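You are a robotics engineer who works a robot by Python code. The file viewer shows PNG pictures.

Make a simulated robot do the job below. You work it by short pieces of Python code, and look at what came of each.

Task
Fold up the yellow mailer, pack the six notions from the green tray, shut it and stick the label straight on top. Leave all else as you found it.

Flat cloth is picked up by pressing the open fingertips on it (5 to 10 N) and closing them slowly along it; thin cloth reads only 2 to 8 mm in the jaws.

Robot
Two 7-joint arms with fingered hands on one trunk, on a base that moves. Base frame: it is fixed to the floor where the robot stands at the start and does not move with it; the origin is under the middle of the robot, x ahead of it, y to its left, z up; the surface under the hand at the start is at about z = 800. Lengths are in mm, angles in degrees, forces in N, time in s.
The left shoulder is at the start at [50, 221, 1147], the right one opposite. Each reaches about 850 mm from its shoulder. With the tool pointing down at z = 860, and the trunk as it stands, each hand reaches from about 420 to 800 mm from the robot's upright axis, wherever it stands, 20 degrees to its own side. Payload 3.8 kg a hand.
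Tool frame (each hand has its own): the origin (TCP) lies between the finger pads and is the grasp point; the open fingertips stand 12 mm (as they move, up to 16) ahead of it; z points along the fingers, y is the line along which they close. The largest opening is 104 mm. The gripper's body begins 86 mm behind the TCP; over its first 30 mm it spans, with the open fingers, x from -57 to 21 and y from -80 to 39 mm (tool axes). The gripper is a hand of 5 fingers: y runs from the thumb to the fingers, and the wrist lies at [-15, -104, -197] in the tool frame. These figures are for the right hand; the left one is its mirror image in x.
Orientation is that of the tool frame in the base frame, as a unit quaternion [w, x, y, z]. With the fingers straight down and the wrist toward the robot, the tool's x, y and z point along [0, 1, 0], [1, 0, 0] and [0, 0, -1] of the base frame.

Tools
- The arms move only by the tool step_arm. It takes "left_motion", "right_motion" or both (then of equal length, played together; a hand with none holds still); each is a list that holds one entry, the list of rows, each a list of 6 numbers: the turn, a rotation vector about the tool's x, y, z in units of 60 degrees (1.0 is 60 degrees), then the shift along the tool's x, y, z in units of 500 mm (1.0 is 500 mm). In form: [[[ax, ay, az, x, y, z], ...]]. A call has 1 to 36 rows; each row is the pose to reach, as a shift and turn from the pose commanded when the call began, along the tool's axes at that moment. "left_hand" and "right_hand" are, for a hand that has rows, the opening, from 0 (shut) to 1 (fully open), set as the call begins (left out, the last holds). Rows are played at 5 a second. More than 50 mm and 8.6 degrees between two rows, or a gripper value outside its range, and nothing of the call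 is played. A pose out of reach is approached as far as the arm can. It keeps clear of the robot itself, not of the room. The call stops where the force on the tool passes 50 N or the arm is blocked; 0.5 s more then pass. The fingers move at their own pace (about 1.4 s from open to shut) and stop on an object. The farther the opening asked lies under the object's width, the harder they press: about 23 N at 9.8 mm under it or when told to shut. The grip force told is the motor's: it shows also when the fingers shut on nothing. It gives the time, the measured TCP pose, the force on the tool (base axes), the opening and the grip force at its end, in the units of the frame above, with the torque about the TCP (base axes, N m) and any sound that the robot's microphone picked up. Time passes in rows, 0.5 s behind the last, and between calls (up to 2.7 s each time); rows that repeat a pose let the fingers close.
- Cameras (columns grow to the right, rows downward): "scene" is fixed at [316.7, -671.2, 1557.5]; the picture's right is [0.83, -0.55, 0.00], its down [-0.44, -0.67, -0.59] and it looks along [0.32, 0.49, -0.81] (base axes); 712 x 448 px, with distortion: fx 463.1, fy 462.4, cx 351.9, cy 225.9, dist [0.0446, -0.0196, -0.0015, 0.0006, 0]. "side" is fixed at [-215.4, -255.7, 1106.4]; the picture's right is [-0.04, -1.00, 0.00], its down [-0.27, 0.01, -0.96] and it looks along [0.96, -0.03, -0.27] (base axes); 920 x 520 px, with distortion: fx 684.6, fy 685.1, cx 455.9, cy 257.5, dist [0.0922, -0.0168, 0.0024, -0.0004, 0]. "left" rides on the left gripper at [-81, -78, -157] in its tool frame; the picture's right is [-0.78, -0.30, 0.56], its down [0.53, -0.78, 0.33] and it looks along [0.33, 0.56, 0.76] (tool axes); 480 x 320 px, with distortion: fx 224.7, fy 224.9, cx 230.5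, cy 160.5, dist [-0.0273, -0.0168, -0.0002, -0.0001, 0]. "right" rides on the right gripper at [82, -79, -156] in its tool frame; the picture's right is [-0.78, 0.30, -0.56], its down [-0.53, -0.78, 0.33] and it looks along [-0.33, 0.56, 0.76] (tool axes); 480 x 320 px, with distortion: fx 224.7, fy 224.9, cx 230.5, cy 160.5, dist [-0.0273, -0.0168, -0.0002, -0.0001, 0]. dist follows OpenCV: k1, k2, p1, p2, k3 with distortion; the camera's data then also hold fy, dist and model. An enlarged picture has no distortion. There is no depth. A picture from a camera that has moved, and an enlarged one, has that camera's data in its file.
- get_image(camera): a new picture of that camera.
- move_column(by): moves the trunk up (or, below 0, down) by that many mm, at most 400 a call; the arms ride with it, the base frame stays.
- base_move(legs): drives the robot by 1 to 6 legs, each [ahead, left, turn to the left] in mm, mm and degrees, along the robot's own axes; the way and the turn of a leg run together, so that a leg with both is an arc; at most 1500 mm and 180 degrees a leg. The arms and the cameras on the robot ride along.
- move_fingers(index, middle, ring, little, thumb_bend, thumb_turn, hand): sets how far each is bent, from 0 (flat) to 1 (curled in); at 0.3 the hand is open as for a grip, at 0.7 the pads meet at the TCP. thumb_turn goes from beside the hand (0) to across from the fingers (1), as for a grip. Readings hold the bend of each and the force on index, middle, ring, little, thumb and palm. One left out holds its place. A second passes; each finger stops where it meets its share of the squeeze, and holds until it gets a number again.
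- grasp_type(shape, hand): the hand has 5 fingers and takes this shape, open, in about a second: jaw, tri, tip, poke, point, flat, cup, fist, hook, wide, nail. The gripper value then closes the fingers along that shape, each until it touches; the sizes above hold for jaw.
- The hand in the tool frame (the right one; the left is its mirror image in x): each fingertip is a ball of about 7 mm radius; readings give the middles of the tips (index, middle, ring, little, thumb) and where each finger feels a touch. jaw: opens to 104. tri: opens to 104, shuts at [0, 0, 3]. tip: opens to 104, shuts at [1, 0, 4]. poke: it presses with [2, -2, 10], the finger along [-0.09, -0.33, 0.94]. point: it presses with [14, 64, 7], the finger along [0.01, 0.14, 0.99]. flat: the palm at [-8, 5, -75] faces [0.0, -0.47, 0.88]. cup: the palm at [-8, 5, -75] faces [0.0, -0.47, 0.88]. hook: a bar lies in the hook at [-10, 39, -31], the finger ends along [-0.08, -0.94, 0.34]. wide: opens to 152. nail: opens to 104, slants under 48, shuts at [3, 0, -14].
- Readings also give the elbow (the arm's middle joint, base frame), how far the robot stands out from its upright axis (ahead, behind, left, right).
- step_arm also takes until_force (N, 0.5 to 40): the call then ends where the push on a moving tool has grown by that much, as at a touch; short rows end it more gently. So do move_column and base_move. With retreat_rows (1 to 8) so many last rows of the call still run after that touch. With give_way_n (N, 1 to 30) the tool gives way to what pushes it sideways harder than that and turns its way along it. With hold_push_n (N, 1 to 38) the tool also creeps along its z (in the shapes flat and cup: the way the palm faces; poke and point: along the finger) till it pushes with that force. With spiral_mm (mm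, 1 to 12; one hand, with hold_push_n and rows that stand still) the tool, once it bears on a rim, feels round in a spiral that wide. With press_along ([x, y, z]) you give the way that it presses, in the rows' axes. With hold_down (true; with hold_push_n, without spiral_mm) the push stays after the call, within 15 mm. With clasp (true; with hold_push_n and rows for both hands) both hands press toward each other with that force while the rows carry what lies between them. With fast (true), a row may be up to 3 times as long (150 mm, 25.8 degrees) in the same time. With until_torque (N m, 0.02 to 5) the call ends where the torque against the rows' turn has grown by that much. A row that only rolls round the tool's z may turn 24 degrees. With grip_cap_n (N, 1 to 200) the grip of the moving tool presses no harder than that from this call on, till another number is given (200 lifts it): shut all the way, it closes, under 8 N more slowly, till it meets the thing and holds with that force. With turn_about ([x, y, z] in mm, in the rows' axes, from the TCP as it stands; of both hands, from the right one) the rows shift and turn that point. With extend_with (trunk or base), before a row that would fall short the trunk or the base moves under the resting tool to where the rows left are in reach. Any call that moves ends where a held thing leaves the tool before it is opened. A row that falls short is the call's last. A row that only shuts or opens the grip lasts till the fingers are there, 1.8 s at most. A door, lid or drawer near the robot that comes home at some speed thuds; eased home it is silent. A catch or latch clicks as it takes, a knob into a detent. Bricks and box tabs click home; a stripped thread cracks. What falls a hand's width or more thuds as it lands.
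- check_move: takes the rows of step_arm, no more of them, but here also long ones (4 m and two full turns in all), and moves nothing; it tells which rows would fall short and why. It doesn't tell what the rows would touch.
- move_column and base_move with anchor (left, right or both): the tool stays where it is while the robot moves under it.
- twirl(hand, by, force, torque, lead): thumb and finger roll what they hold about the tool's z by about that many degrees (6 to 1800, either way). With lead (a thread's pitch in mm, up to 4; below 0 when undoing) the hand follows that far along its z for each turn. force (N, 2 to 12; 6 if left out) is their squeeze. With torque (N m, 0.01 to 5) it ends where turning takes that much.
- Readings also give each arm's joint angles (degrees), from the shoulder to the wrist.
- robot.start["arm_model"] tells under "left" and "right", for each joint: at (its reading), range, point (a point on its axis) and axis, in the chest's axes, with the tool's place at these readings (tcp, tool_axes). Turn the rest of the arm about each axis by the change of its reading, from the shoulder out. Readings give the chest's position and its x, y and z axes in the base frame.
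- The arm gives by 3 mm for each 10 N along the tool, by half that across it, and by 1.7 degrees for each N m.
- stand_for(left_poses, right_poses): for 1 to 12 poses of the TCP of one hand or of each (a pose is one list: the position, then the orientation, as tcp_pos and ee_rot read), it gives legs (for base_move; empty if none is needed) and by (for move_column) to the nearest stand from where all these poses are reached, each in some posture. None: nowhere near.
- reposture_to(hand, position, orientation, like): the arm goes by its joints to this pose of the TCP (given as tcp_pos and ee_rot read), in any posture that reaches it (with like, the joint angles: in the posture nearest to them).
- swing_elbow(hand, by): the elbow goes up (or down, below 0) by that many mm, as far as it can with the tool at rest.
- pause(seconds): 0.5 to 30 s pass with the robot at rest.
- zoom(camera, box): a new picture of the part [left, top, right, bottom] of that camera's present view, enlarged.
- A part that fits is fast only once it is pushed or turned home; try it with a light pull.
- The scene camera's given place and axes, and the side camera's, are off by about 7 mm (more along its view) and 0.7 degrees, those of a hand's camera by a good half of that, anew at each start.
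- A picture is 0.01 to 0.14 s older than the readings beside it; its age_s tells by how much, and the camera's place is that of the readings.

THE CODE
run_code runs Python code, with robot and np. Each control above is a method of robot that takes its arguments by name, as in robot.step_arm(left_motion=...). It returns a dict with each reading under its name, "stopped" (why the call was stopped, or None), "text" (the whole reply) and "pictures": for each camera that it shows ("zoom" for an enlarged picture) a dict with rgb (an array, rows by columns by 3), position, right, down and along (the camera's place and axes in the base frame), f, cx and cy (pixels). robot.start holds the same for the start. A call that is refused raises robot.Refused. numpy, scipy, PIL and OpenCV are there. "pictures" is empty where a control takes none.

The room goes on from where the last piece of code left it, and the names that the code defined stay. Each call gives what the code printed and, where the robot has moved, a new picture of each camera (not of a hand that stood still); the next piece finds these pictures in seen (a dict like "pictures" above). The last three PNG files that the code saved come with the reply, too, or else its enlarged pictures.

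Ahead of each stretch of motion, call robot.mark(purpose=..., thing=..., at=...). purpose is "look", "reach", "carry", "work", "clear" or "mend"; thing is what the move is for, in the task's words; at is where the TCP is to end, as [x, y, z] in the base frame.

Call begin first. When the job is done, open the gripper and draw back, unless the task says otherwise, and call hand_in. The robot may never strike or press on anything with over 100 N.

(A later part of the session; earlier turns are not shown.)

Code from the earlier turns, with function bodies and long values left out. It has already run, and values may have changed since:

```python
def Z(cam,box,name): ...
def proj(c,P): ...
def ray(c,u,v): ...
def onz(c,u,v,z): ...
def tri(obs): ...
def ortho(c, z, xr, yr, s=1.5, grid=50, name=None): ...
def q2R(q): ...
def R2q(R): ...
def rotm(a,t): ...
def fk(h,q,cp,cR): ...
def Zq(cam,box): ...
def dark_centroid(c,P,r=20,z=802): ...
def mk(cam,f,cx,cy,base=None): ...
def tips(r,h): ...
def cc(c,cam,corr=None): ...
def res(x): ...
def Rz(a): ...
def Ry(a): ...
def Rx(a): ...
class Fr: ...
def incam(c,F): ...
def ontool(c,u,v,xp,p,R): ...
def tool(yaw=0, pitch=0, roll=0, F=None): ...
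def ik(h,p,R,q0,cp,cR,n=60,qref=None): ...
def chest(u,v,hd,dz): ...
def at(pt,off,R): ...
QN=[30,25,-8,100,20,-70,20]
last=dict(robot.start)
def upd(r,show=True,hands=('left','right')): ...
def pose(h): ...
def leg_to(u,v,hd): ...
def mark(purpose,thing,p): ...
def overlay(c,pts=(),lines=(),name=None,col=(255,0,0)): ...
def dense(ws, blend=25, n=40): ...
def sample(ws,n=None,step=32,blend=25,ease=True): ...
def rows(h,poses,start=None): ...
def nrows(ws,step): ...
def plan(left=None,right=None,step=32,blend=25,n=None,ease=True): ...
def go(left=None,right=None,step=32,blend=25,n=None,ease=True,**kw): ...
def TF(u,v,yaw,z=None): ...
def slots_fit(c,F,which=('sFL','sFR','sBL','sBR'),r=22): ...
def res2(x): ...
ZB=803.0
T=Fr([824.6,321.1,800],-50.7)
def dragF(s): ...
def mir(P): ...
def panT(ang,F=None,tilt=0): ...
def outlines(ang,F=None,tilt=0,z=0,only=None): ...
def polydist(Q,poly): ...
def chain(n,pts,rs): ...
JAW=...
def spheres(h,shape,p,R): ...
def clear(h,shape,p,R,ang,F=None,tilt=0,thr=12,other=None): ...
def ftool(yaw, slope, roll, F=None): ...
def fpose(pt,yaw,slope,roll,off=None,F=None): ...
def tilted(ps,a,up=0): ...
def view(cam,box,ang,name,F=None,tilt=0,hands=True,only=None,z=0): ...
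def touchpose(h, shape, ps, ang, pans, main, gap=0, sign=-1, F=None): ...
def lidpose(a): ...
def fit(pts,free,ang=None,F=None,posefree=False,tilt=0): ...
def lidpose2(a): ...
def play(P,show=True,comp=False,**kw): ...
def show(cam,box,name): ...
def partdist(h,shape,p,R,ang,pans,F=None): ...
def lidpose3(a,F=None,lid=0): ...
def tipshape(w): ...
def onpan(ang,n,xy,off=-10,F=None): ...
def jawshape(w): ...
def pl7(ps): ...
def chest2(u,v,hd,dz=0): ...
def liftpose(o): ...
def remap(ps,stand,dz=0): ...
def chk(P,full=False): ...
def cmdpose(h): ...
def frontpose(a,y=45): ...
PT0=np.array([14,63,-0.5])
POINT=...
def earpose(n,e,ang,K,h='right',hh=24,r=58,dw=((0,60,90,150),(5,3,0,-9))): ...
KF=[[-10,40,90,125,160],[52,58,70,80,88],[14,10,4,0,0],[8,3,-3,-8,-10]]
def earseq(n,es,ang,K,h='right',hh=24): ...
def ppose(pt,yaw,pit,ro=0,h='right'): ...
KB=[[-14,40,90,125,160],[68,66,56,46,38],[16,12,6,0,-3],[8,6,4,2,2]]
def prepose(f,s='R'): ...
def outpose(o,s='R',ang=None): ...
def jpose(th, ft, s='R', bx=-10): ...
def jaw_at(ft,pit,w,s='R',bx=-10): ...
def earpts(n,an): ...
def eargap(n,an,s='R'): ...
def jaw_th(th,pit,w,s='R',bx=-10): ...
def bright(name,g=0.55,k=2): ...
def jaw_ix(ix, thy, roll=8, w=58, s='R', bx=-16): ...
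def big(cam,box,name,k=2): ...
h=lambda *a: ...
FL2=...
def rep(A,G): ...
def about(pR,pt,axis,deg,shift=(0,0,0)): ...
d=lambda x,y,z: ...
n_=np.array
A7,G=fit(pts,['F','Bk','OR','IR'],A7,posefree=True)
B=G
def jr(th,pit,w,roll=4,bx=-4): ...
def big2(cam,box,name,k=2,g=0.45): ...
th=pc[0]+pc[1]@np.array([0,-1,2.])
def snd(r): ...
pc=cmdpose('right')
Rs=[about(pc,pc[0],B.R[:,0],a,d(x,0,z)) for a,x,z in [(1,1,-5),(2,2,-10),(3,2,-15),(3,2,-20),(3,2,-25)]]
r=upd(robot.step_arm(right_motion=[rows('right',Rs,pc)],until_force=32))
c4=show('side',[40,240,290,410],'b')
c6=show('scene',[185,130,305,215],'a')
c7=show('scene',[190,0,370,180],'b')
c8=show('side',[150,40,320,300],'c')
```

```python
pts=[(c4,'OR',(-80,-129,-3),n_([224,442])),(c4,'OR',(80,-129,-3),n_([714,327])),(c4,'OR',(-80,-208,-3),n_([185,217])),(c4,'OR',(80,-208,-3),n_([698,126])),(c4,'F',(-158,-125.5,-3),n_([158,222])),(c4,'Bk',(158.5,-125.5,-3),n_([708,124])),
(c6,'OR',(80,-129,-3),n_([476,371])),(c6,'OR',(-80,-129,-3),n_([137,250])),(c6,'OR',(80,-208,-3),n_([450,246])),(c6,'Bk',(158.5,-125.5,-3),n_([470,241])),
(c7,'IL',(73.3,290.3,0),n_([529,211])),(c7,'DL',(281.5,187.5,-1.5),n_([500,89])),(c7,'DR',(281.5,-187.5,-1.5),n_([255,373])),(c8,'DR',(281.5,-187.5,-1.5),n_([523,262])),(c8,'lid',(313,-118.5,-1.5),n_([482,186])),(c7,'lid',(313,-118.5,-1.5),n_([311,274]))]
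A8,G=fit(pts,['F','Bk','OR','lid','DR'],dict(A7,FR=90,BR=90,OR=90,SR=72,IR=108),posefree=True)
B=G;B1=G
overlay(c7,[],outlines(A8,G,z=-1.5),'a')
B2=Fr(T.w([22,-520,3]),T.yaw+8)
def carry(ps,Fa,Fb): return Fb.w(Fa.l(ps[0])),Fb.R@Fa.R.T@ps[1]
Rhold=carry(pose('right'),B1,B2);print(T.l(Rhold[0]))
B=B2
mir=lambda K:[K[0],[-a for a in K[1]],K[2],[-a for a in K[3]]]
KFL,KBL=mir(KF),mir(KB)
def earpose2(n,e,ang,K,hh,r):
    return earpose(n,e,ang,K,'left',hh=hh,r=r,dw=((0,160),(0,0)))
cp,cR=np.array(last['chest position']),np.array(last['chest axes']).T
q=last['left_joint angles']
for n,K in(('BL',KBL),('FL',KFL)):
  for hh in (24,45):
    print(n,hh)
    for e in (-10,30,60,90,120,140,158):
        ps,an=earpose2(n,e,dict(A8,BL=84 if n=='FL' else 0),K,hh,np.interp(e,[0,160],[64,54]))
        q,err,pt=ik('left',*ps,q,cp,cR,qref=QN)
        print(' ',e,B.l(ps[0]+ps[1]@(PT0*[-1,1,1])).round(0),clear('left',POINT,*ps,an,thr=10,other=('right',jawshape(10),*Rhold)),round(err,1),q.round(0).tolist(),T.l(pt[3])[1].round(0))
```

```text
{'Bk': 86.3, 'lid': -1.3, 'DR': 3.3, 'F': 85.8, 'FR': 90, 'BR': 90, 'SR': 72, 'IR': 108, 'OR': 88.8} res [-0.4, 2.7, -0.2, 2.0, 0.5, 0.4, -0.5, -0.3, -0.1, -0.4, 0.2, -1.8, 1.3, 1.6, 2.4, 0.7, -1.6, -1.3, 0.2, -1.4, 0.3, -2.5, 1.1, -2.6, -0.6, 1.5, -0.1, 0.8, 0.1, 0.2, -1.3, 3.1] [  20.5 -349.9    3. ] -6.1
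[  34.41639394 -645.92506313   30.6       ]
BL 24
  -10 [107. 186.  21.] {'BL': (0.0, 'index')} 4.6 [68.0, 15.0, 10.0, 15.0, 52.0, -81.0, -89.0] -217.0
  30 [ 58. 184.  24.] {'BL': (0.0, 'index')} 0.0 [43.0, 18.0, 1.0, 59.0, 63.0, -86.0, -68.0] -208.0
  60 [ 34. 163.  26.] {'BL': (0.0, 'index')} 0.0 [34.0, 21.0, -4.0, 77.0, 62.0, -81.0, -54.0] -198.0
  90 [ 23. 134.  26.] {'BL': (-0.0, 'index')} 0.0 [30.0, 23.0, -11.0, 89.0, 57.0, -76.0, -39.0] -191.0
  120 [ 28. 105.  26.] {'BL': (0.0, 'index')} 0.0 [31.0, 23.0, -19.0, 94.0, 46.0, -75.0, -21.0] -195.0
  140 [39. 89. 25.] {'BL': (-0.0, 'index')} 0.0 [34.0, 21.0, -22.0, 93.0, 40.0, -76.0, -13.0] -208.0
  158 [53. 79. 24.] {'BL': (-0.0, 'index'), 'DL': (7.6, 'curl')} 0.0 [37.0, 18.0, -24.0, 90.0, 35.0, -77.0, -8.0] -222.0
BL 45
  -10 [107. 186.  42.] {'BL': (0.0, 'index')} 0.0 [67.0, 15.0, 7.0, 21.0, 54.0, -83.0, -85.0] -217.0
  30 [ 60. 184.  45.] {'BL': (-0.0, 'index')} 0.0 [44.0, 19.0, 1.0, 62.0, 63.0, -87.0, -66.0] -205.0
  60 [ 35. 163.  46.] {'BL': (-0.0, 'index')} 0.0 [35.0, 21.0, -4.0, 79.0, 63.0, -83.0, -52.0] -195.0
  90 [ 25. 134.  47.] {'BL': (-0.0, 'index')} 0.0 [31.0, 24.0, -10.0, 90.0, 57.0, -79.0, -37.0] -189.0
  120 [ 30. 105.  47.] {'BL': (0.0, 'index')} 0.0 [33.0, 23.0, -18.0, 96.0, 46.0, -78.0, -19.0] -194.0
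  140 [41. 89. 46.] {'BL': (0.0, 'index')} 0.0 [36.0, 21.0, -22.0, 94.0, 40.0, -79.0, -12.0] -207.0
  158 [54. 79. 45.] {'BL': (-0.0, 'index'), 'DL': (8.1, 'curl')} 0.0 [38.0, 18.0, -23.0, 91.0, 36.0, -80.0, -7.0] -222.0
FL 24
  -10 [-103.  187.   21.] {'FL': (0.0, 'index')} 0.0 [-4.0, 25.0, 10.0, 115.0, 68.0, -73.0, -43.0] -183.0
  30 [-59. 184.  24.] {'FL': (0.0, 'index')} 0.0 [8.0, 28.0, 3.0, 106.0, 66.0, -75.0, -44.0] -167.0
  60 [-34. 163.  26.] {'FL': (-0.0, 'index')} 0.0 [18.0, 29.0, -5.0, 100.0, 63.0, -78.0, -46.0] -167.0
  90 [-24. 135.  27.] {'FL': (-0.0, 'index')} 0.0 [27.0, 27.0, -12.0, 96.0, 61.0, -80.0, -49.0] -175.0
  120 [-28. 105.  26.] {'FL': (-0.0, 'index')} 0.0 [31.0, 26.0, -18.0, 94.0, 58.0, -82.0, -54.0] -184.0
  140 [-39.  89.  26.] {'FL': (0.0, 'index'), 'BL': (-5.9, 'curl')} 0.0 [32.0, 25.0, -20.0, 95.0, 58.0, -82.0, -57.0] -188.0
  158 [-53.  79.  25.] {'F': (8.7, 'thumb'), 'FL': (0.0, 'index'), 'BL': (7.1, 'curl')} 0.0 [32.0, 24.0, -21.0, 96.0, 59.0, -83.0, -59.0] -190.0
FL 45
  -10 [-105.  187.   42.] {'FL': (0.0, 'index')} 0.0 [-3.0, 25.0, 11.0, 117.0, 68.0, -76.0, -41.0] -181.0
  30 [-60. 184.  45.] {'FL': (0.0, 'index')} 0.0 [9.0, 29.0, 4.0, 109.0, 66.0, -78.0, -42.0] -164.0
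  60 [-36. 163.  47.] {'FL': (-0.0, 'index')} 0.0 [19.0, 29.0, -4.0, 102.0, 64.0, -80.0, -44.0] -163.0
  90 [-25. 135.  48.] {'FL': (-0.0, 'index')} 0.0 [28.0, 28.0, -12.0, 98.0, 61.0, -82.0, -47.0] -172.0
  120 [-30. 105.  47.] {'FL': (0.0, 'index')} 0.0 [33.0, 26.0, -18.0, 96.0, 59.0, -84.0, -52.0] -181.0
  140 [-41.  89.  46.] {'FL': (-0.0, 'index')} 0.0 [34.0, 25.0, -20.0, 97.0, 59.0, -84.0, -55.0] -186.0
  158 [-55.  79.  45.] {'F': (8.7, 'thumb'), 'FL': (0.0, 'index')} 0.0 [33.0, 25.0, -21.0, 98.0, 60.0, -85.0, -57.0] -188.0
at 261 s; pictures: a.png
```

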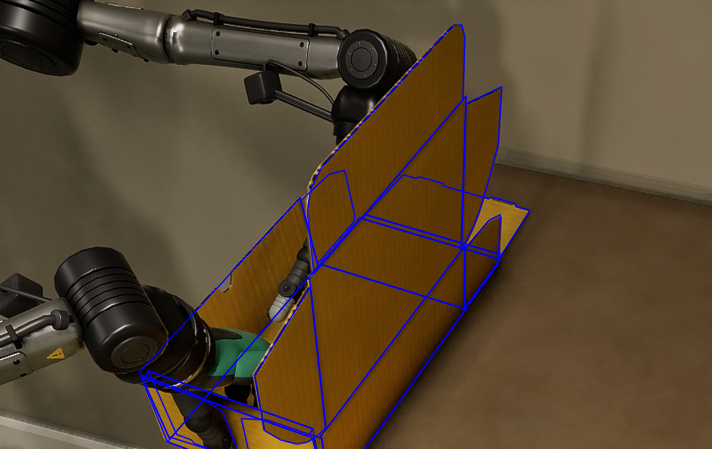

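```python
B=B1
pc=cmdpose('right');pm=pose('right')
un=(pm[0]+[0,0,0.5],pm[1])
Rhold=carry(un,B1,B2)
Rs=[(0.5*(pc[0]+un[0]),pm[1]),un]+sample([un,Rhold],n=9)
l0=pose('left');Lup=(l0[0]+T.R@[-12,0,70],l0[1]);Lhov=(B2.w([5,262,88]),tool(-75,8,0,F=B2))
Ls=sample([l0,Lup,Lhov],n=len(Rs)-3)+[Lhov]*3
for L,R_ in zip(Ls,Rs):
    yw=np.degrees(np.arctan2(*(R_[1]@pm[1].T)[[1,0],0]));Fi=Fr([0,0,ZB],B1.yaw+yw);Fi=Fr([*(R_[0]-Fi.R@B1.l(un[0]))[:2],ZB],B1.yaw+yw)
    print(T.l(Fi.o).round(0),clear('left',FL2,*L,A8,F=Fi,thr=20),clear('right',jawshape(10),*R_,{},F=Fi,thr=-99))
print(clear('left',POINT,*Lhov,A8,F=B2,thr=30))
r=robot.check_move(left_motion=[rows('left',Ls)],right_motion=[rows('right',Rs,pc)]);print(r['text'][:400])
```

```text
[  21. -350.    3.] {'base': (7.6, 'middle'), 'Bk': (19.4, 'little'), 'TABLE': (10.6, 'middle')} {}
[  20. -350.    3.] {} {}
[  21. -356.    3.] {} {}
[  21. -375.    3.] {} {}
[  21. -399.    3.] {} {}
[  21. -422.    3.] {} {}
[  21. -446.    3.] {} {}
[  22. -470.    3.] {} {}
[  22. -494.    3.] {'DL': (16.2, 'little')} {}
[  22. -513.    3.] {'DL': (17.1, 'little')} {}
[  22. -520.    3.] {'DL': (19.7, 'little')} {}
{}
every row is in reach
left fingertips at the last pose, as now bent (base frame): [[567.0, 88.0, 925.0], [592.0, 77.0, 911.0], [605.0, 66.0, 927.0], [636.0, 77.0, 936.0], [560.0, 138.0, 945.0]]
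right fingertips at the last pose, as now bent (base frame): [[347.0, -105.0, 827.0], [360.0, -115.0, 828.0], [374.0, -126.0, 832.0], [388.0, -130.0, 844.0], [339.0, -122.0, 830.0]]
at 261 s; pictures: scene, side
```

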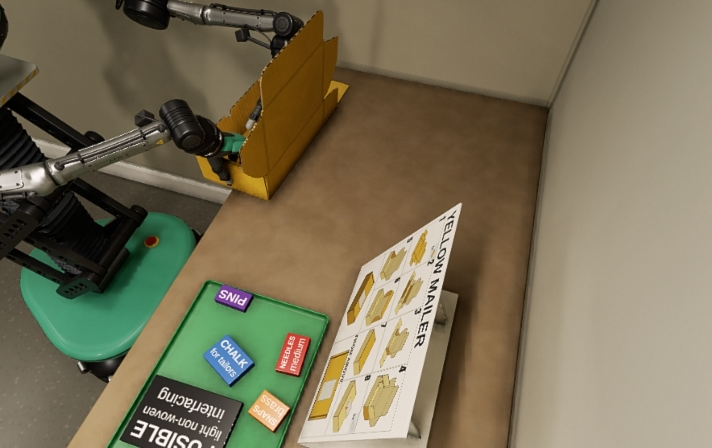

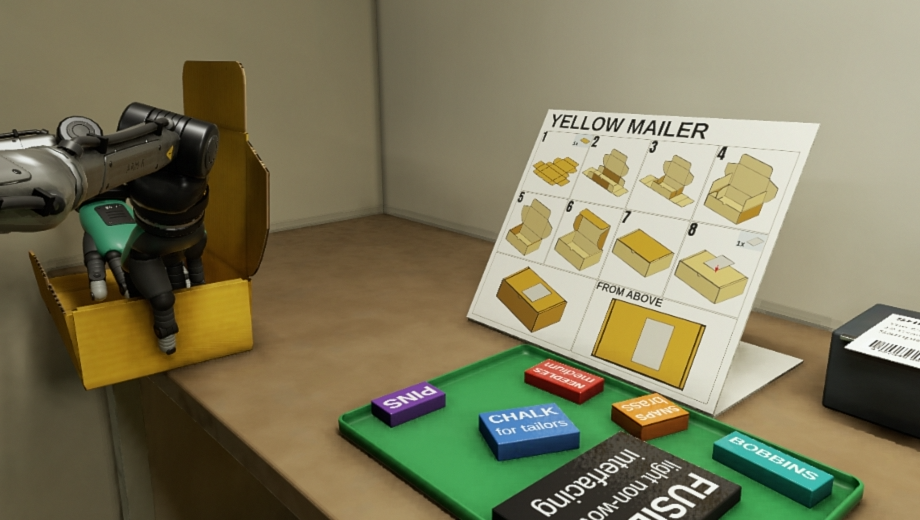

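```python
mark('carry','yellow mailer',Rhold[0])
r=upd(robot.step_arm(left_motion=[rows('left',Ls)],right_motion=[rows('right',Rs,pc)]));print(snd(r))
B=B2
if not r['stopped']:
    mark('reach','left ears of the yellow mailer',Lhov[0])
    r=upd(robot.grasp_type(shape='point',hand='left'),hands=['left'])
c4=view('side',[120,220,440,440],A8,'a',z=-3);c6=view('scene',[130,130,310,310],A8,'b',z=-3);cl=view('left',[0,0,480,320],A8,'c')
```

```text
t 264.0 stopped: None {}
  left T [  -8.6 -258.9   91.5] F [-0.2  0.3  0.2] w 39.1 ff [0.0, 0.1, 0.0, 0.1, 0.0, 0.0] q [40, 35, -12, 82, 77, -88, -58] elb [-365. -136.  182.]
  right T [  35.5 -648.4   32.4] F [-0.6 -0.1  0.7] w 9.2 ff [11.8, 4.8, 0.7, 0.0, 17.7, 0.1] q [69, 31, -64, 64, 92, -78, -75] elb [-243. -861.  256.]
[]
t 264.9 stopped: None {}
  left T [  -8.7 -258.7   91.3] F [ 0.8 -0.8  0.1] w 0.1 ff [0.0, 0.0, 0.1, 0.0, 0.0, 0.1] q [40, 35, -12, 82, 77, -88, -58] elb [-363. -139.  180.]
at 265 s; pictures: scene, right, left, side, a.png, b.png, c.png
```

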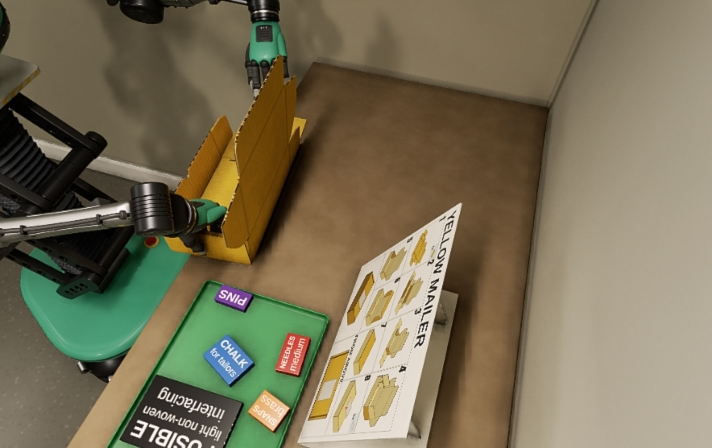

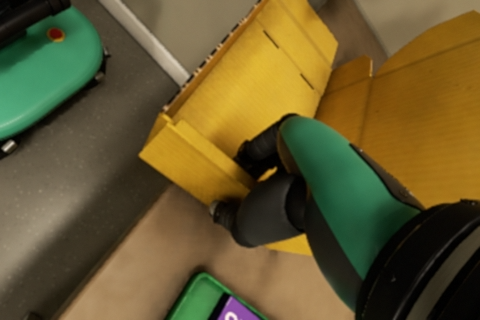

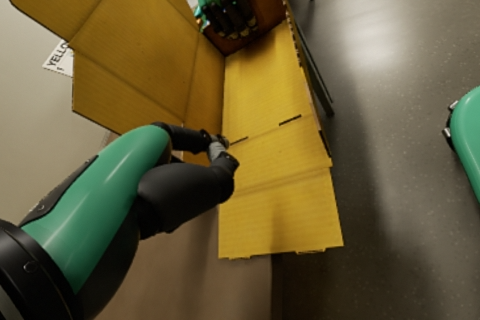

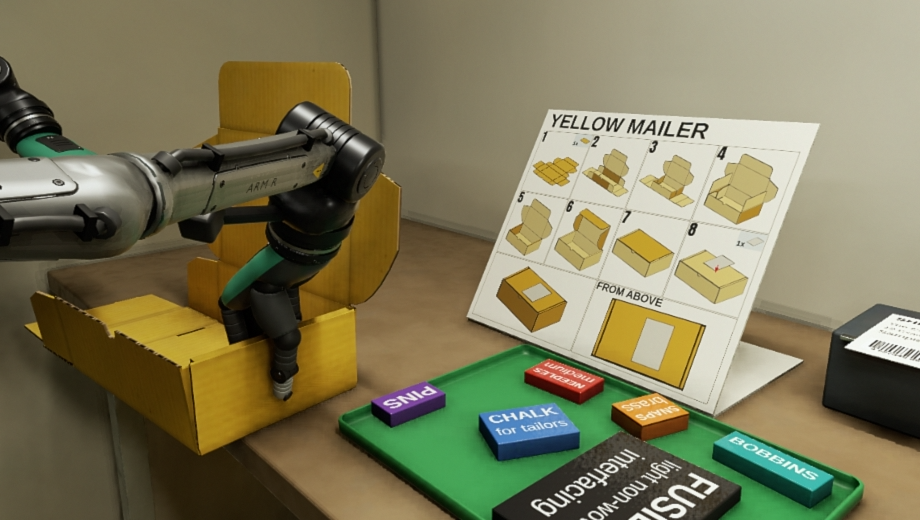

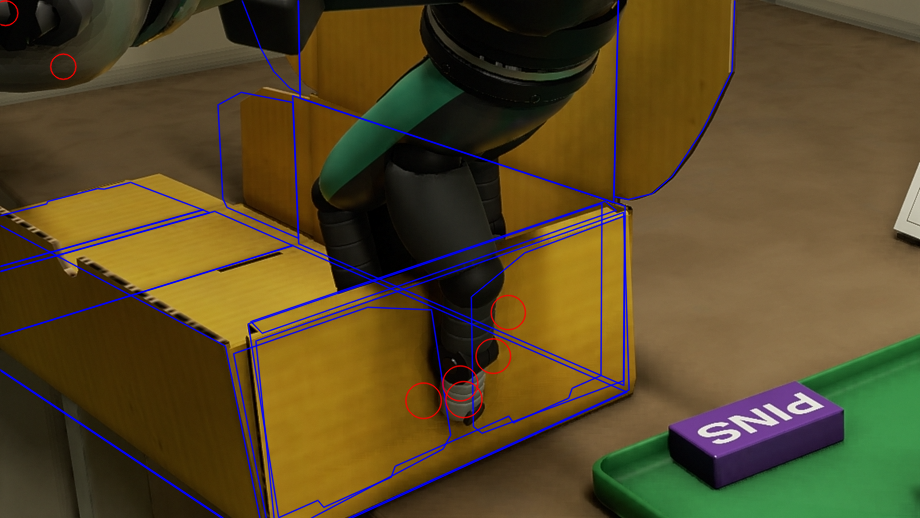

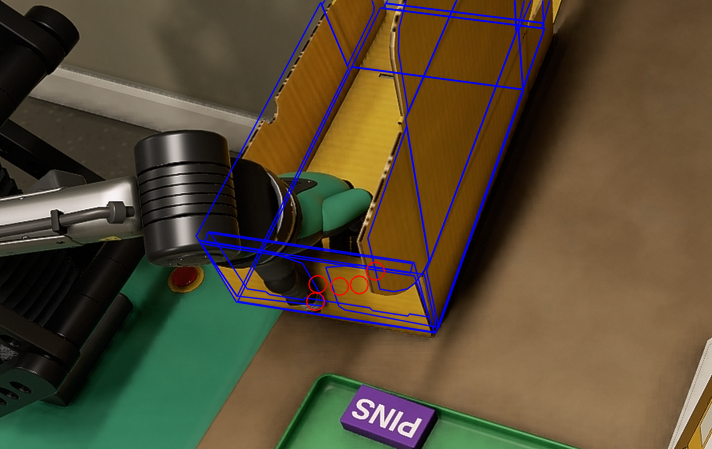

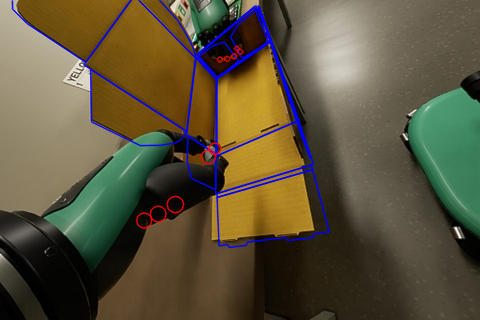

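```python
pts=[(cl,'IL',(73.3,290.3,0),n_([218,239])),(cl,'IL',(-73.3,290.3,0),n_([314,231])),(c4,'IL',(73.3,290.3,0),n_([159,175])),(c4,'OR',(80,-129,-3),n_([635,388])),(c4,'OR',(80,-208,-3),n_([626,209])),(c4,'OR',(-80,-208,-3),n_([253,338])),(c6,'OR',(80,-129,-3),n_([438,333]))]
_,G=fit(pts,['OR'],A8,posefree=True);B=G
print(B.l(tips(last,'right')).round(0).tolist())
r0=pose('right')
wy=B.l(r0[0]+r0[1]@[0,1.5,2])[1];print(wy)
Rd=B.R@Ry(-3)@B.R.T@tool(90,0,0,F=B)
top=(B.w([2,wy+1,96])-Rd@[0,-60,2],Rd)
mid=(B.w([0,wy+8,98]),Rd)
P={'right':[r0]+sample([r0,mid,top],n=6,blend=20)}
for p in P['right']: print(B.l(p[0]).round(0),clear('right',JAW,*p,A8,thr=12))
```

```text
{'Bk': 86.3, 'lid': -1.3, 'DR': 3.3, 'F': 85.8, 'FR': 90, 'BR': 90, 'SR': 72, 'IR': 108, 'OR': 93.7} res [-8.9, 4.6, 3.7, -1.0, -3.5, -0.5, 2.9, 1.7, -0.2, 0.5, 0.4, -1.1, -2.9, 5.0] [  27.3 -523.5    3. ] 6.7
[[-13.0, -116.0, 25.0], [4.0, -114.0, 25.0], [21.0, -113.0, 31.0], [34.0, -106.0, 43.0], [-7.0, -133.0, 29.0]]
-123.71556646306176
[  -6. -125.   29.] {'base': (10.8, 'middle'), 'OR': (11.5, 'thumb'), 'SR': (11.5, 'thumb'), 'TRAY': (8.9, 'thumb')}
[  -5. -124.   40.] {}
[  -3. -120.   65.] {}
[  -1. -116.   89.] {}
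[  1. -98.  98.] {}
[  2. -73.  98.] {'OR': (10.5, 'thumb'), 'SR': (8.5, 'thumb'), 'IR': (9.6, 'thumb')}
[  2. -63.  98.] {'OR': (11.9, 'thumb'), 'SR': (7.1, 'thumb'), 'IR': (8.2, 'thumb')}
at 265 s; pictures: none, as the robot has not moved
```

```python
mark('reach','top of the right side wall',top[0])
r=play(P,right_hand=1)
print(B.l(tips(last,'right')).round(0).tolist())
if not r['stopped']:
    dn=(top[0]-[0,0,20],top[1]);mark('work','top of the right side wall',dn[0])
    r=go(right=[dn],n=4,ease=False,until_force=14);print(snd(r))
    print(B.l(tips(last,'right')).round(1).tolist(),last['right_touch'])
c4=show('side',[160,270,400,460],'a');cl=big2('left',[200,0,300,70],'b',g=0.6)
```

```text
t 268.4 stopped: None {}
  right T [  37.2 -584.    99.9] F [0.  0.2 0.1] w 103.2 ff [0.1, 0.0, 0.1, 0.0, 0.1, 0.0] q [73, 28, -61, 67, 95, -77, -64] elb [-229. -849.  272.]
[[-3.0, -5.0, 92.0], [14.0, -2.0, 93.0], [31.0, -3.0, 98.0], [45.0, -4.0, 117.0], [3.0, -121.0, 95.0]]
t 269.7 stopped: None {}
  right T [  36.8 -583.4   86.9] F [ 0.3  2.2 11.6] w 101.1 ff [0.1, 0.0, 0.1, 0.0, 10.0, 0.0] q [72, 28, -61, 67, 94, -76, -65] elb [-232. -850.  267.]
[]
[[-3.7, -4.8, 78.3], [14.1, -1.3, 80.2], [30.3, -1.8, 84.5], [44.2, -2.9, 104.2], [3.3, -123.4, 84.8]] [None, None, None, None, [-1.0, -62.2, 5.6]]
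at 270 s; pictures: scene, right, side, a.png, b.png
```

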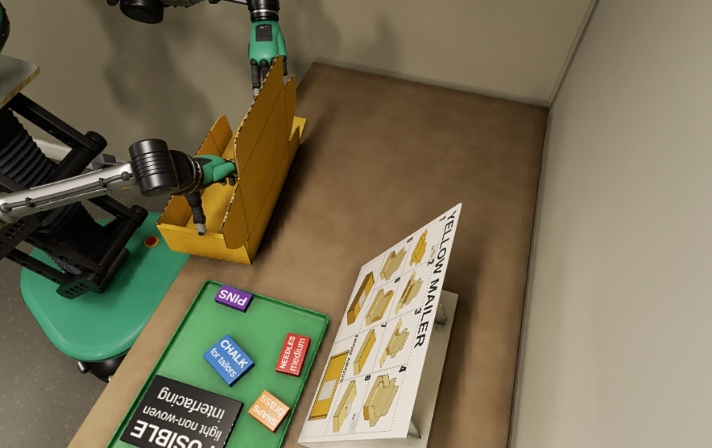

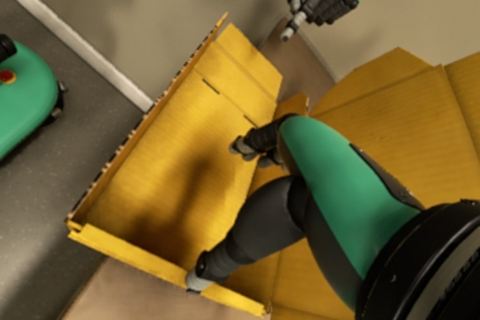

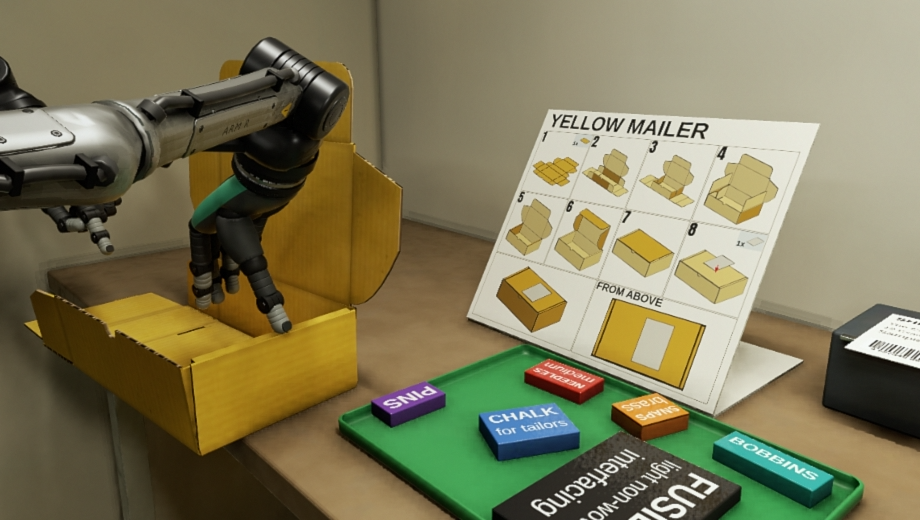

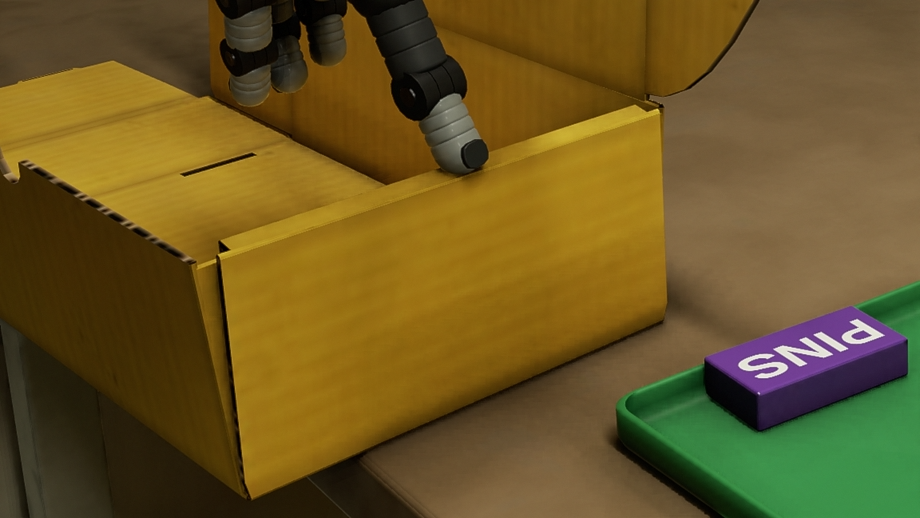

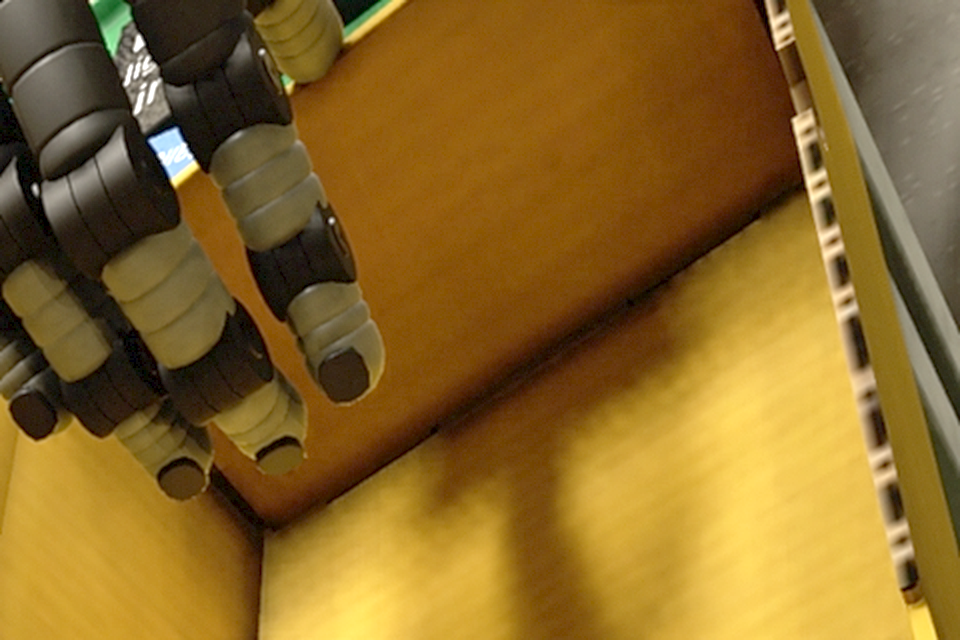

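```python
w1=(B.w([4,-118,96])-Rd@[0,-60,2],Rd);w2=(B.w([6,-101,88])-Rd@[0,-60,2],Rd);w3=(B.w([7,-103,12])-Rd@[0,-60,2],Rd)
mark('reach','base of the yellow mailer',w3[0])
P=plan(right=[w1,w2,w3],step=26,blend=12)
for p in P['right']: print(B.l(p[0]).round(0),clear('right',JAW,*p,A8,thr=8))
r=play(P,comp=True)
if not r['stopped']:
    mark('work','base of the yellow mailer',w3[0]-[0,0,6])
    r=upd(robot.step_arm(right_motion=[[[0]*6]*3],hold_push_n=22,hold_down=True),hands=['right'])
print(B.l(tips(last,'right')).round(1).tolist())
cl=big('left',[150,20,390,280],'a');c4=show('side',[0,230,400,460],'b');c6=show('scene',[150,90,330,290],'c')
```

```text
[  3. -59.  93.] {'SR': (4.1, 'thumb'), 'IR': (4.3, 'thumb')}
[  6. -43.  90.] {}
[  6. -42.  69.] {}
[  6. -42.  46.] {}
[  7. -43.  23.] {}
[  7. -43.  14.] {'base': (3.1, 'middle'), 'TABLE': (6.1, 'middle')}
t 271.4 stopped: None {}
  right T [  38.2 -567.    16.6] F [0.1 0.  0. ] w 99.7 ff [0.0, 0.0, 0.0, 0.1, 0.0, 0.0] q [67, 23, -62, 58, 94, -71, -72] elb [-235. -827.  241.]
t 272.5 stopped: None {}
  right T [  37.5 -564.    12.3] F [-2.2 -2.6 16.1] w 99.7 ff [0.1, 10.6, 0.1, 0.0, 6.0, 0.1] q [66, 22, -62, 56, 94, -70, -74] elb [-233. -824.  238.]
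[[-0.6, 15.7, 7.2], [15.3, 16.4, 8.4], [33.2, 17.2, 12.6], [47.2, 15.2, 32.1], [5.7, -102.1, 6.3]]
at 272 s; pictures: scene, right, side, a.png, b.png, c.png
```

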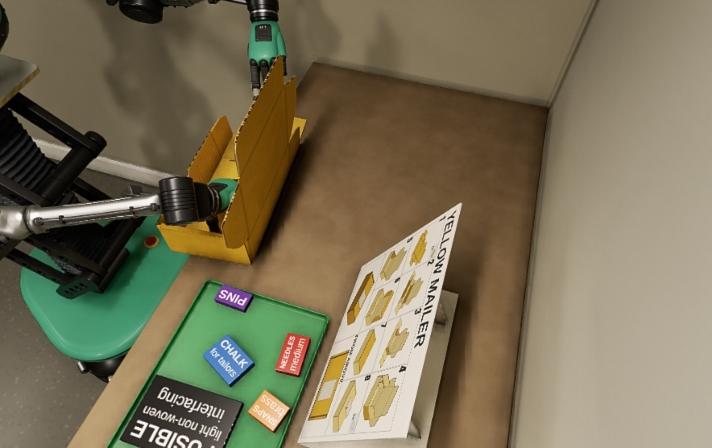

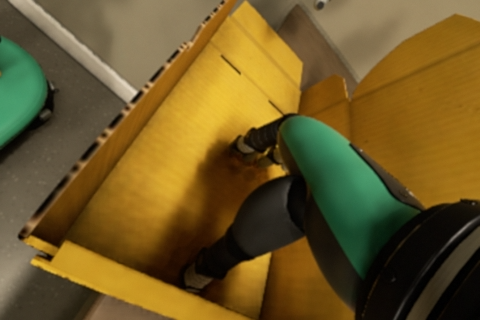

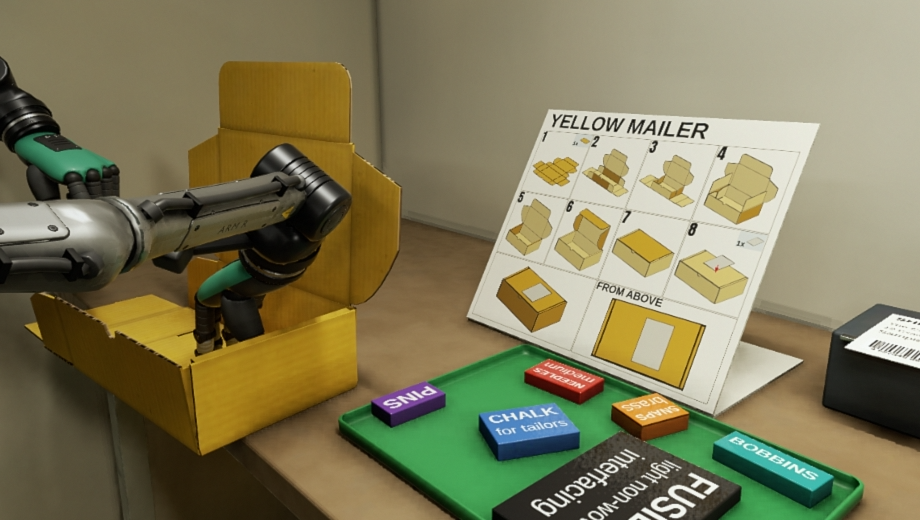

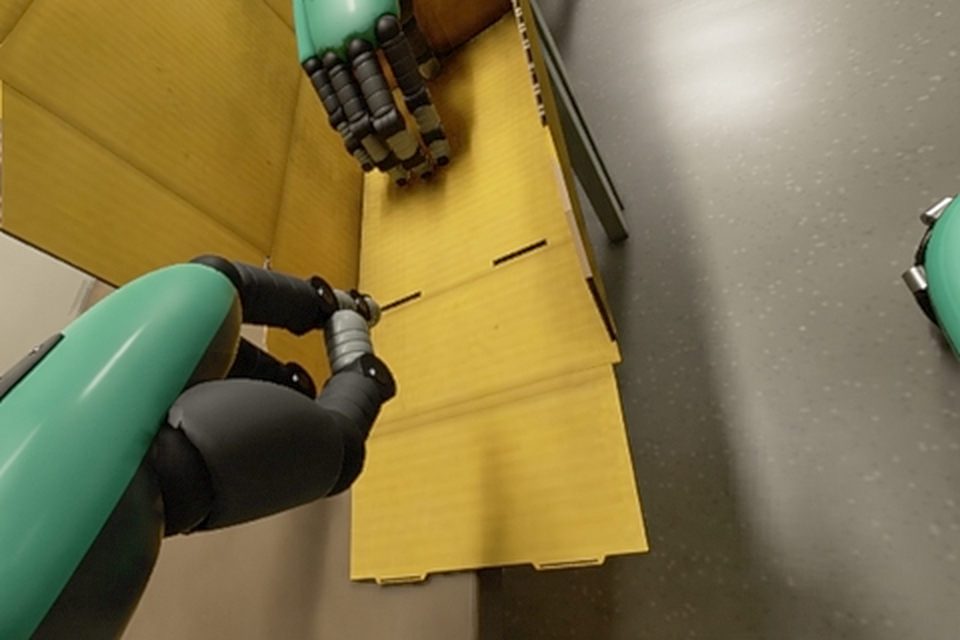

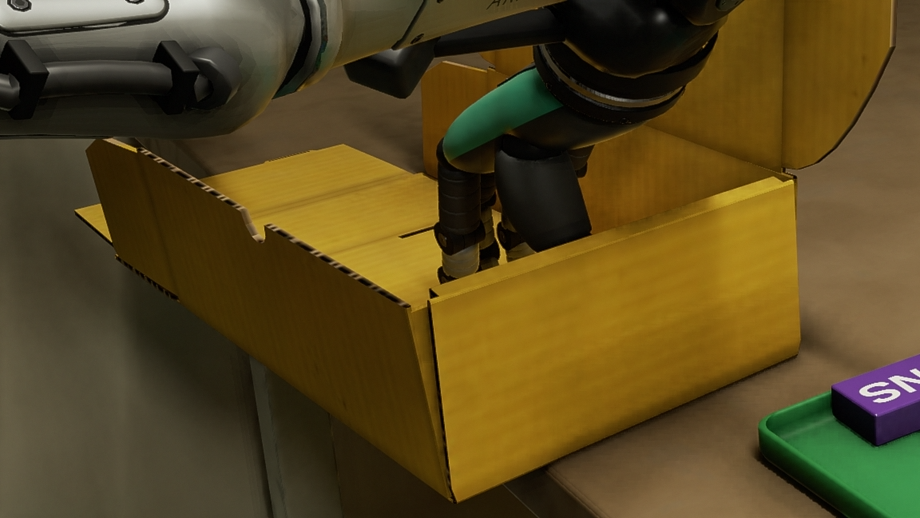

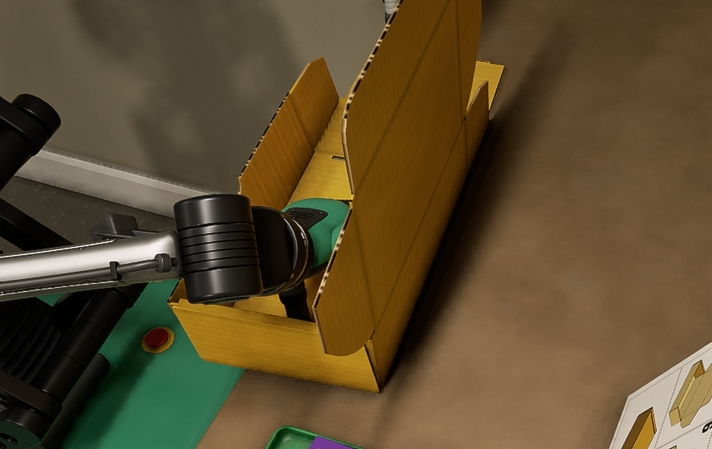

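```python
pts=[(cl,'IL',(73.3,290.3,0),h(351,580)),(cl,'IL',(-73.3,290.3,0),h(649,551)),(cl,'OL',(-80,208,0),h(619,361)),(cl,'base',(-58,122.2,0),h(547,243)),(cl,'base',(-26,122.2,0),h(493,264)),(cl,'base',(26,122.2,0),h(420,295)),
(c4,'IL',(73.3,290.3,0),n_([343,145])),(c4,'IL',(-73.3,290.3,0),n_([75,211])),(c4,'OR',(80,-129,-3),n_([800,348])),(c4,'OR',(80,-208,-3),n_([794,182])),(c4,'OR',(-80,-208,-3),n_([431,302])),(c4,'OR',(-80,-129,-3),n_([456,494])),(c4,'F',(-158,-125.5,-3),n_([403,308])),(c4,'FL',(-139.5,201,-3),n_([86,152])),(c4,'BL',(139.5,201,0),n_([421,72])),
(c6,'IL',(73.3,290.3,0),n_([504,66])),(c6,'OR',(80,-129,-3),n_([379,388])),(c6,'OR',(-80,-129,-3),n_([201,357])),(c6,'BL',(139.5,201,-1.5),n_([488,82])),(c6,'FL',(-139.5,201,-1.5),n_([324,58]))]
A8,G=fit(pts,['OR','F','Bk'],dict(A8,OR=90),posefree=True);B=G
overlay(cl,[],outlines(A8,G,z=0),'a')
```

```text
{'Bk': 83.4, 'lid': -1.3, 'DR': 3.3, 'F': 85.9, 'FR': 90, 'BR': 90, 'SR': 72, 'IR': 108, 'OR': 90.4} res [-1.7, 3.1, -0.1, 2.5, -0.3, 1.2, -2.0, -0.5, -0.9, -0.0, -1.8, -0.1, -1.6, -0.9, -2.4, -0.9, 0.4, 3.4, -0.7, 0.4, -0.1, 0.5, -0.5, 4.9, 0.8, 0.6, -0.1, -1.1, 0.4, 2.2, -0.1, -1.5, -0.3, 6.0, 0.8, 4.3, 0.2, -1.4, -0.9, -1.9] [  26. -523.    3.] 6.1
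at 272 s; pictures: a.png
```

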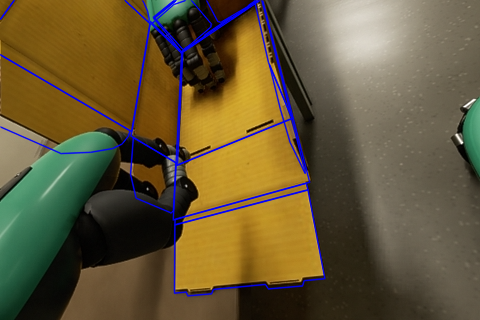

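```python
A8['Bk']=85;A8['OR']=90
KBL=[[-14,40,90,125,160],[-60,-62,-56,-46,-38],[22,13,6,0,-3],[-8,-6,-4,-2,-2]]
ep=lambda n,e,K,A=None:earpose2(n,e,A or A8,K,42,np.interp(e,[0,160],[64,54]))[0]
fwd=[ppose([70,226,62],-66,16,-5,'left'),ppose([106,214,43],-60,22,-8,'left')]+[ep('BL',e,KBL) for e in(-10,10,30,50,70,90,110,125,140,150,159)]
bk=[ep('BL',e,KBL) for e in(159,140,120,100,80)]
PB=sample([pose('left')]+fwd,step=25,blend=10)+sample(bk+[ppose([5,165,48],-60,8,-3,'left')],step=28,blend=10)
print(len(PB));chk({'left':PB})
Rh=('right',JAW,*pose('right'))
for p in PB:
    t=B.l(p[0]+p[1]@(PT0*[-1,1,1]));print(t.round(0),clear('left',POINT,*p,A8,thr=10,other=Rh))
```

```text
26
every row is in reach
[  0. 203.  97.] {}
[  9. 206.  93.] {}
[ 23. 210.  86.] {}
[ 43. 217.  76.] {}
[ 65. 224.  65.] {}
[ 86. 221.  54.] {'WALL': (36.5, 'flange')}
[105. 213.  43.] {'WALL': (38.8, 'flange')}
[111. 190.  39.] {}
[ 91. 189.  40.] {'BL': (-5.9, 'index')}
[ 68. 186.  42.] {'BL': (7.2, 'index')}
[ 47. 174.  44.] {}
[ 33. 157.  45.] {}
[ 26. 136.  45.] {}
[ 27. 120.  45.] {}
[ 30. 106.  45.] {}
[38. 93. 44.] {}
[47. 84. 44.] {}
[54. 80. 43.] {}
[56. 78. 43.] {'DL': (9.2, 'curl')}
[50. 82. 43.] {}
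[38. 94. 44.] {}
[ 29. 109.  45.] {}
[ 26. 123.  45.] {}
[ 27. 142.  45.] {}
[ 12. 159.  47.] {}
[  5. 165.  48.] {}
at 272 s; pictures: scene, side
```

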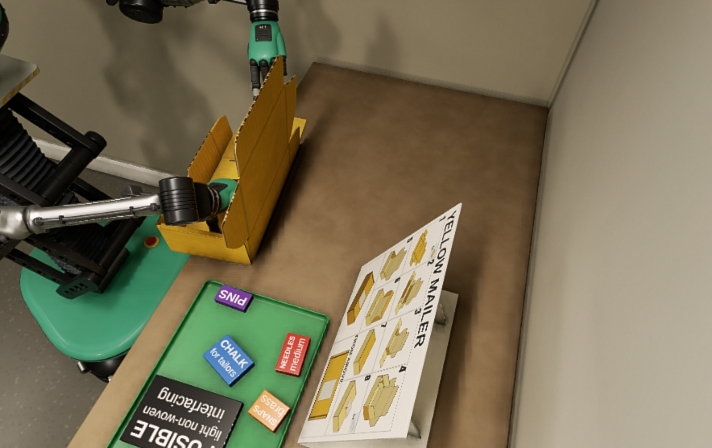

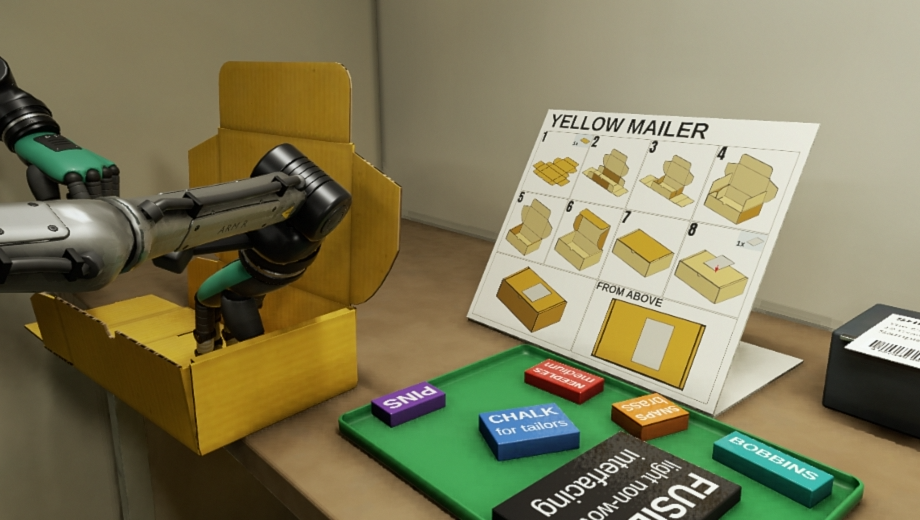

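```python
KBL=[[-14,40,90,125,160],[-50,-56,-54,-46,-38],[15,10,5,0,-3],[-8,-6,-4,-2,-2]]
fwd=[ppose([70,223,62],-58,11,-5,'left'),ppose([106,213,43],-50,15,-8,'left')]+[ep('BL',e,KBL) for e in(-10,10,30,50,70,90,110,125,140,150,159)]
bk=[ep('BL',e,KBL) for e in(159,140,120,100,80)]
PB=sample([pose('left')]+fwd,step=26,blend=10)+sample(bk+[ppose([5,165,48],-58,8,-3,'left')],step=28,blend=10)
r=chk({'left':PB})
wv=min(-T.l(p[0]+p[1]@[15,-104,-197])[1] for p in PB);print(len(PB),wv)
cs_=[clear('left',POINT,*p,A8,thr=8,other=Rh) for p in PB];print([c for c in cs_ if c])
if 'every row' in r['text'] and wv>105 and all(set(c)<={'BL'} for c in cs_):
    mark('work','back left ear of the yellow mailer',PB[-1][0])
    r=play({'left':PB});print(last['right_ft_force'])
    A9=dict(A8,BL=84)
    cl=view('left',[130,60,370,260],A9,'a');cr=view('right',[180,0,380,150],A9,'b')
```

```text
every row is in reach
24 107.92679298236801
[{'BL': (5.0, 'thumb')}, {'BL': (-7.9, 'index')}]
t 278.4 stopped: None {}
  left T [ -12.2 -298.1   38.8] F [ 0.1 -0.8 -0.6] w 95.8 ff [0.0, 0.1, 0.0, 0.0, 0.1, 0.0] q [30, 32, -13, 90, 69, -74, -43] elb [-391. -152.  149.]
[-5.2, -0.2, 21.8]
at 278 s; pictures: scene, left, side, a.png, b.png
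```

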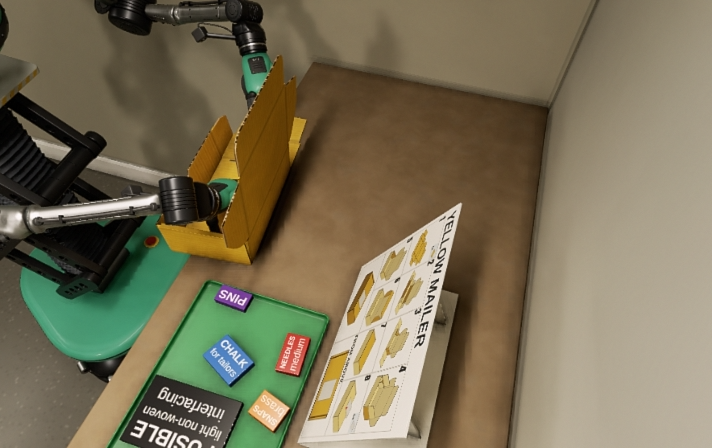

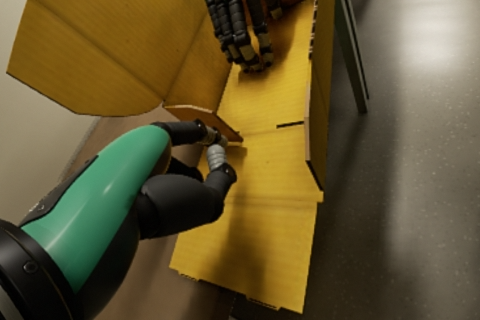

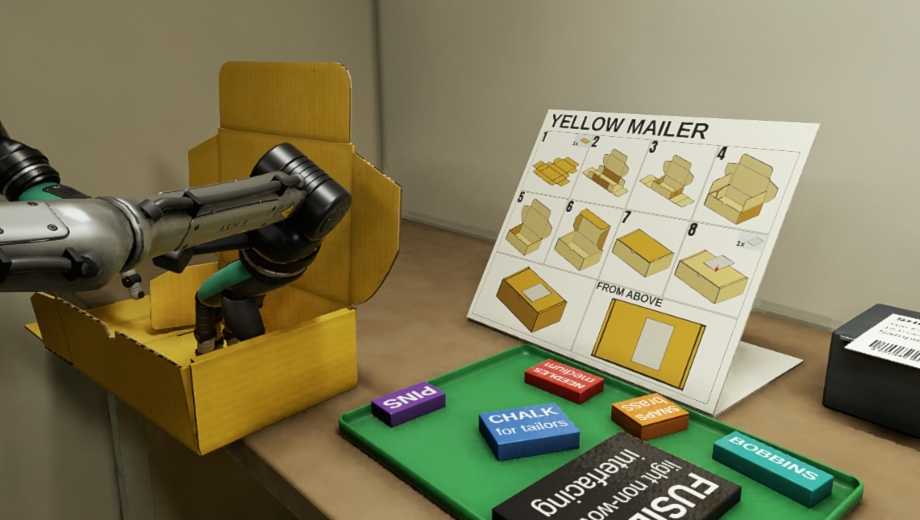

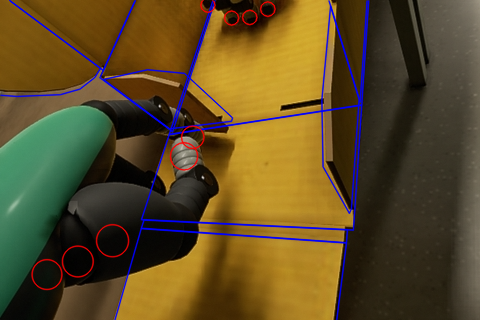

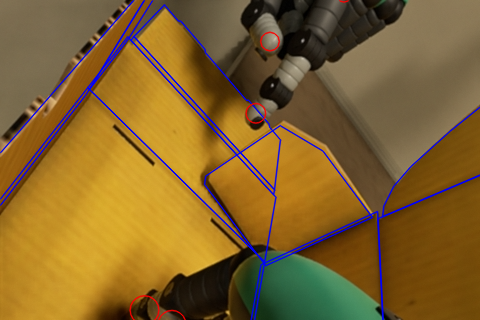

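```python
cl=big('left',[150,85,330,205],'a')
```

```text
at 278 s; pictures: a.png
```

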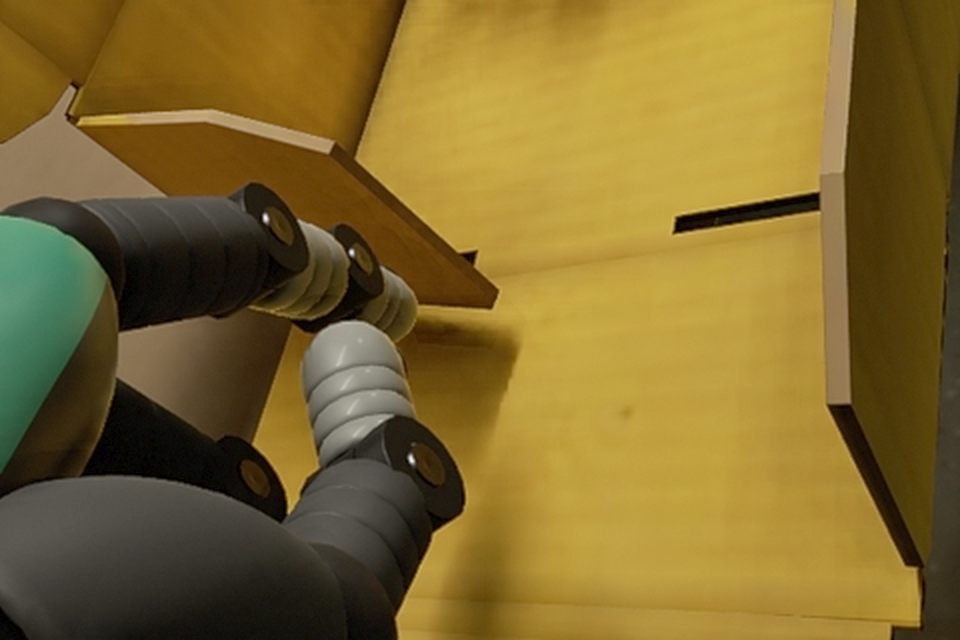

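```python
pts=[(cl,'BL',(139.5,201,-3),h(329,154)),(cl,'BL',(151,176,-3),h(207,123)),(cl,'BL',(83,201,-3),h(491,309)),(cl,'BL',(155,127,-3),h(78,126)),(cl,'base',(26,120,0),h(478,251)),(cl,'base',(-26,120,0),h(676,217)),(cl,'base',(-26,124.4,0),h(673,234)),(cl,'FL',(-139.5,201,0),h(828,406)),(cl,'FL',(-151,176,0),h(822,173)),(cl,'OL',(-80,208,0),h(919,626))]
A9,G=fit(pts,['BL','Bk','F'],dict(A8,BL=80),posefree=True)
print(G.l(onpan(A9,'BL',(83,201),-3,G)).round(1))
```

```text
{'Bk': 85.2, 'lid': -1.3, 'DR': 3.3, 'F': 84.4, 'FR': 90, 'BR': 90, 'SR': 72, 'IR': 108, 'OR': 90, 'BL': 76.6} res [-0.8, 0.1, -0.1, 0.6, 2.4, 0.2, -0.8, 0.8, -0.8, -0.9, 0.2, -1.0, 0.2, -1.0, -0.3, 0.3, 0.4, 1.2, -0.6, -0.3] [  26.2 -525.     3. ] 5.9
[  7.4 144.5   7.6]
at 278 s; pictures: none, as the robot has not moved
```

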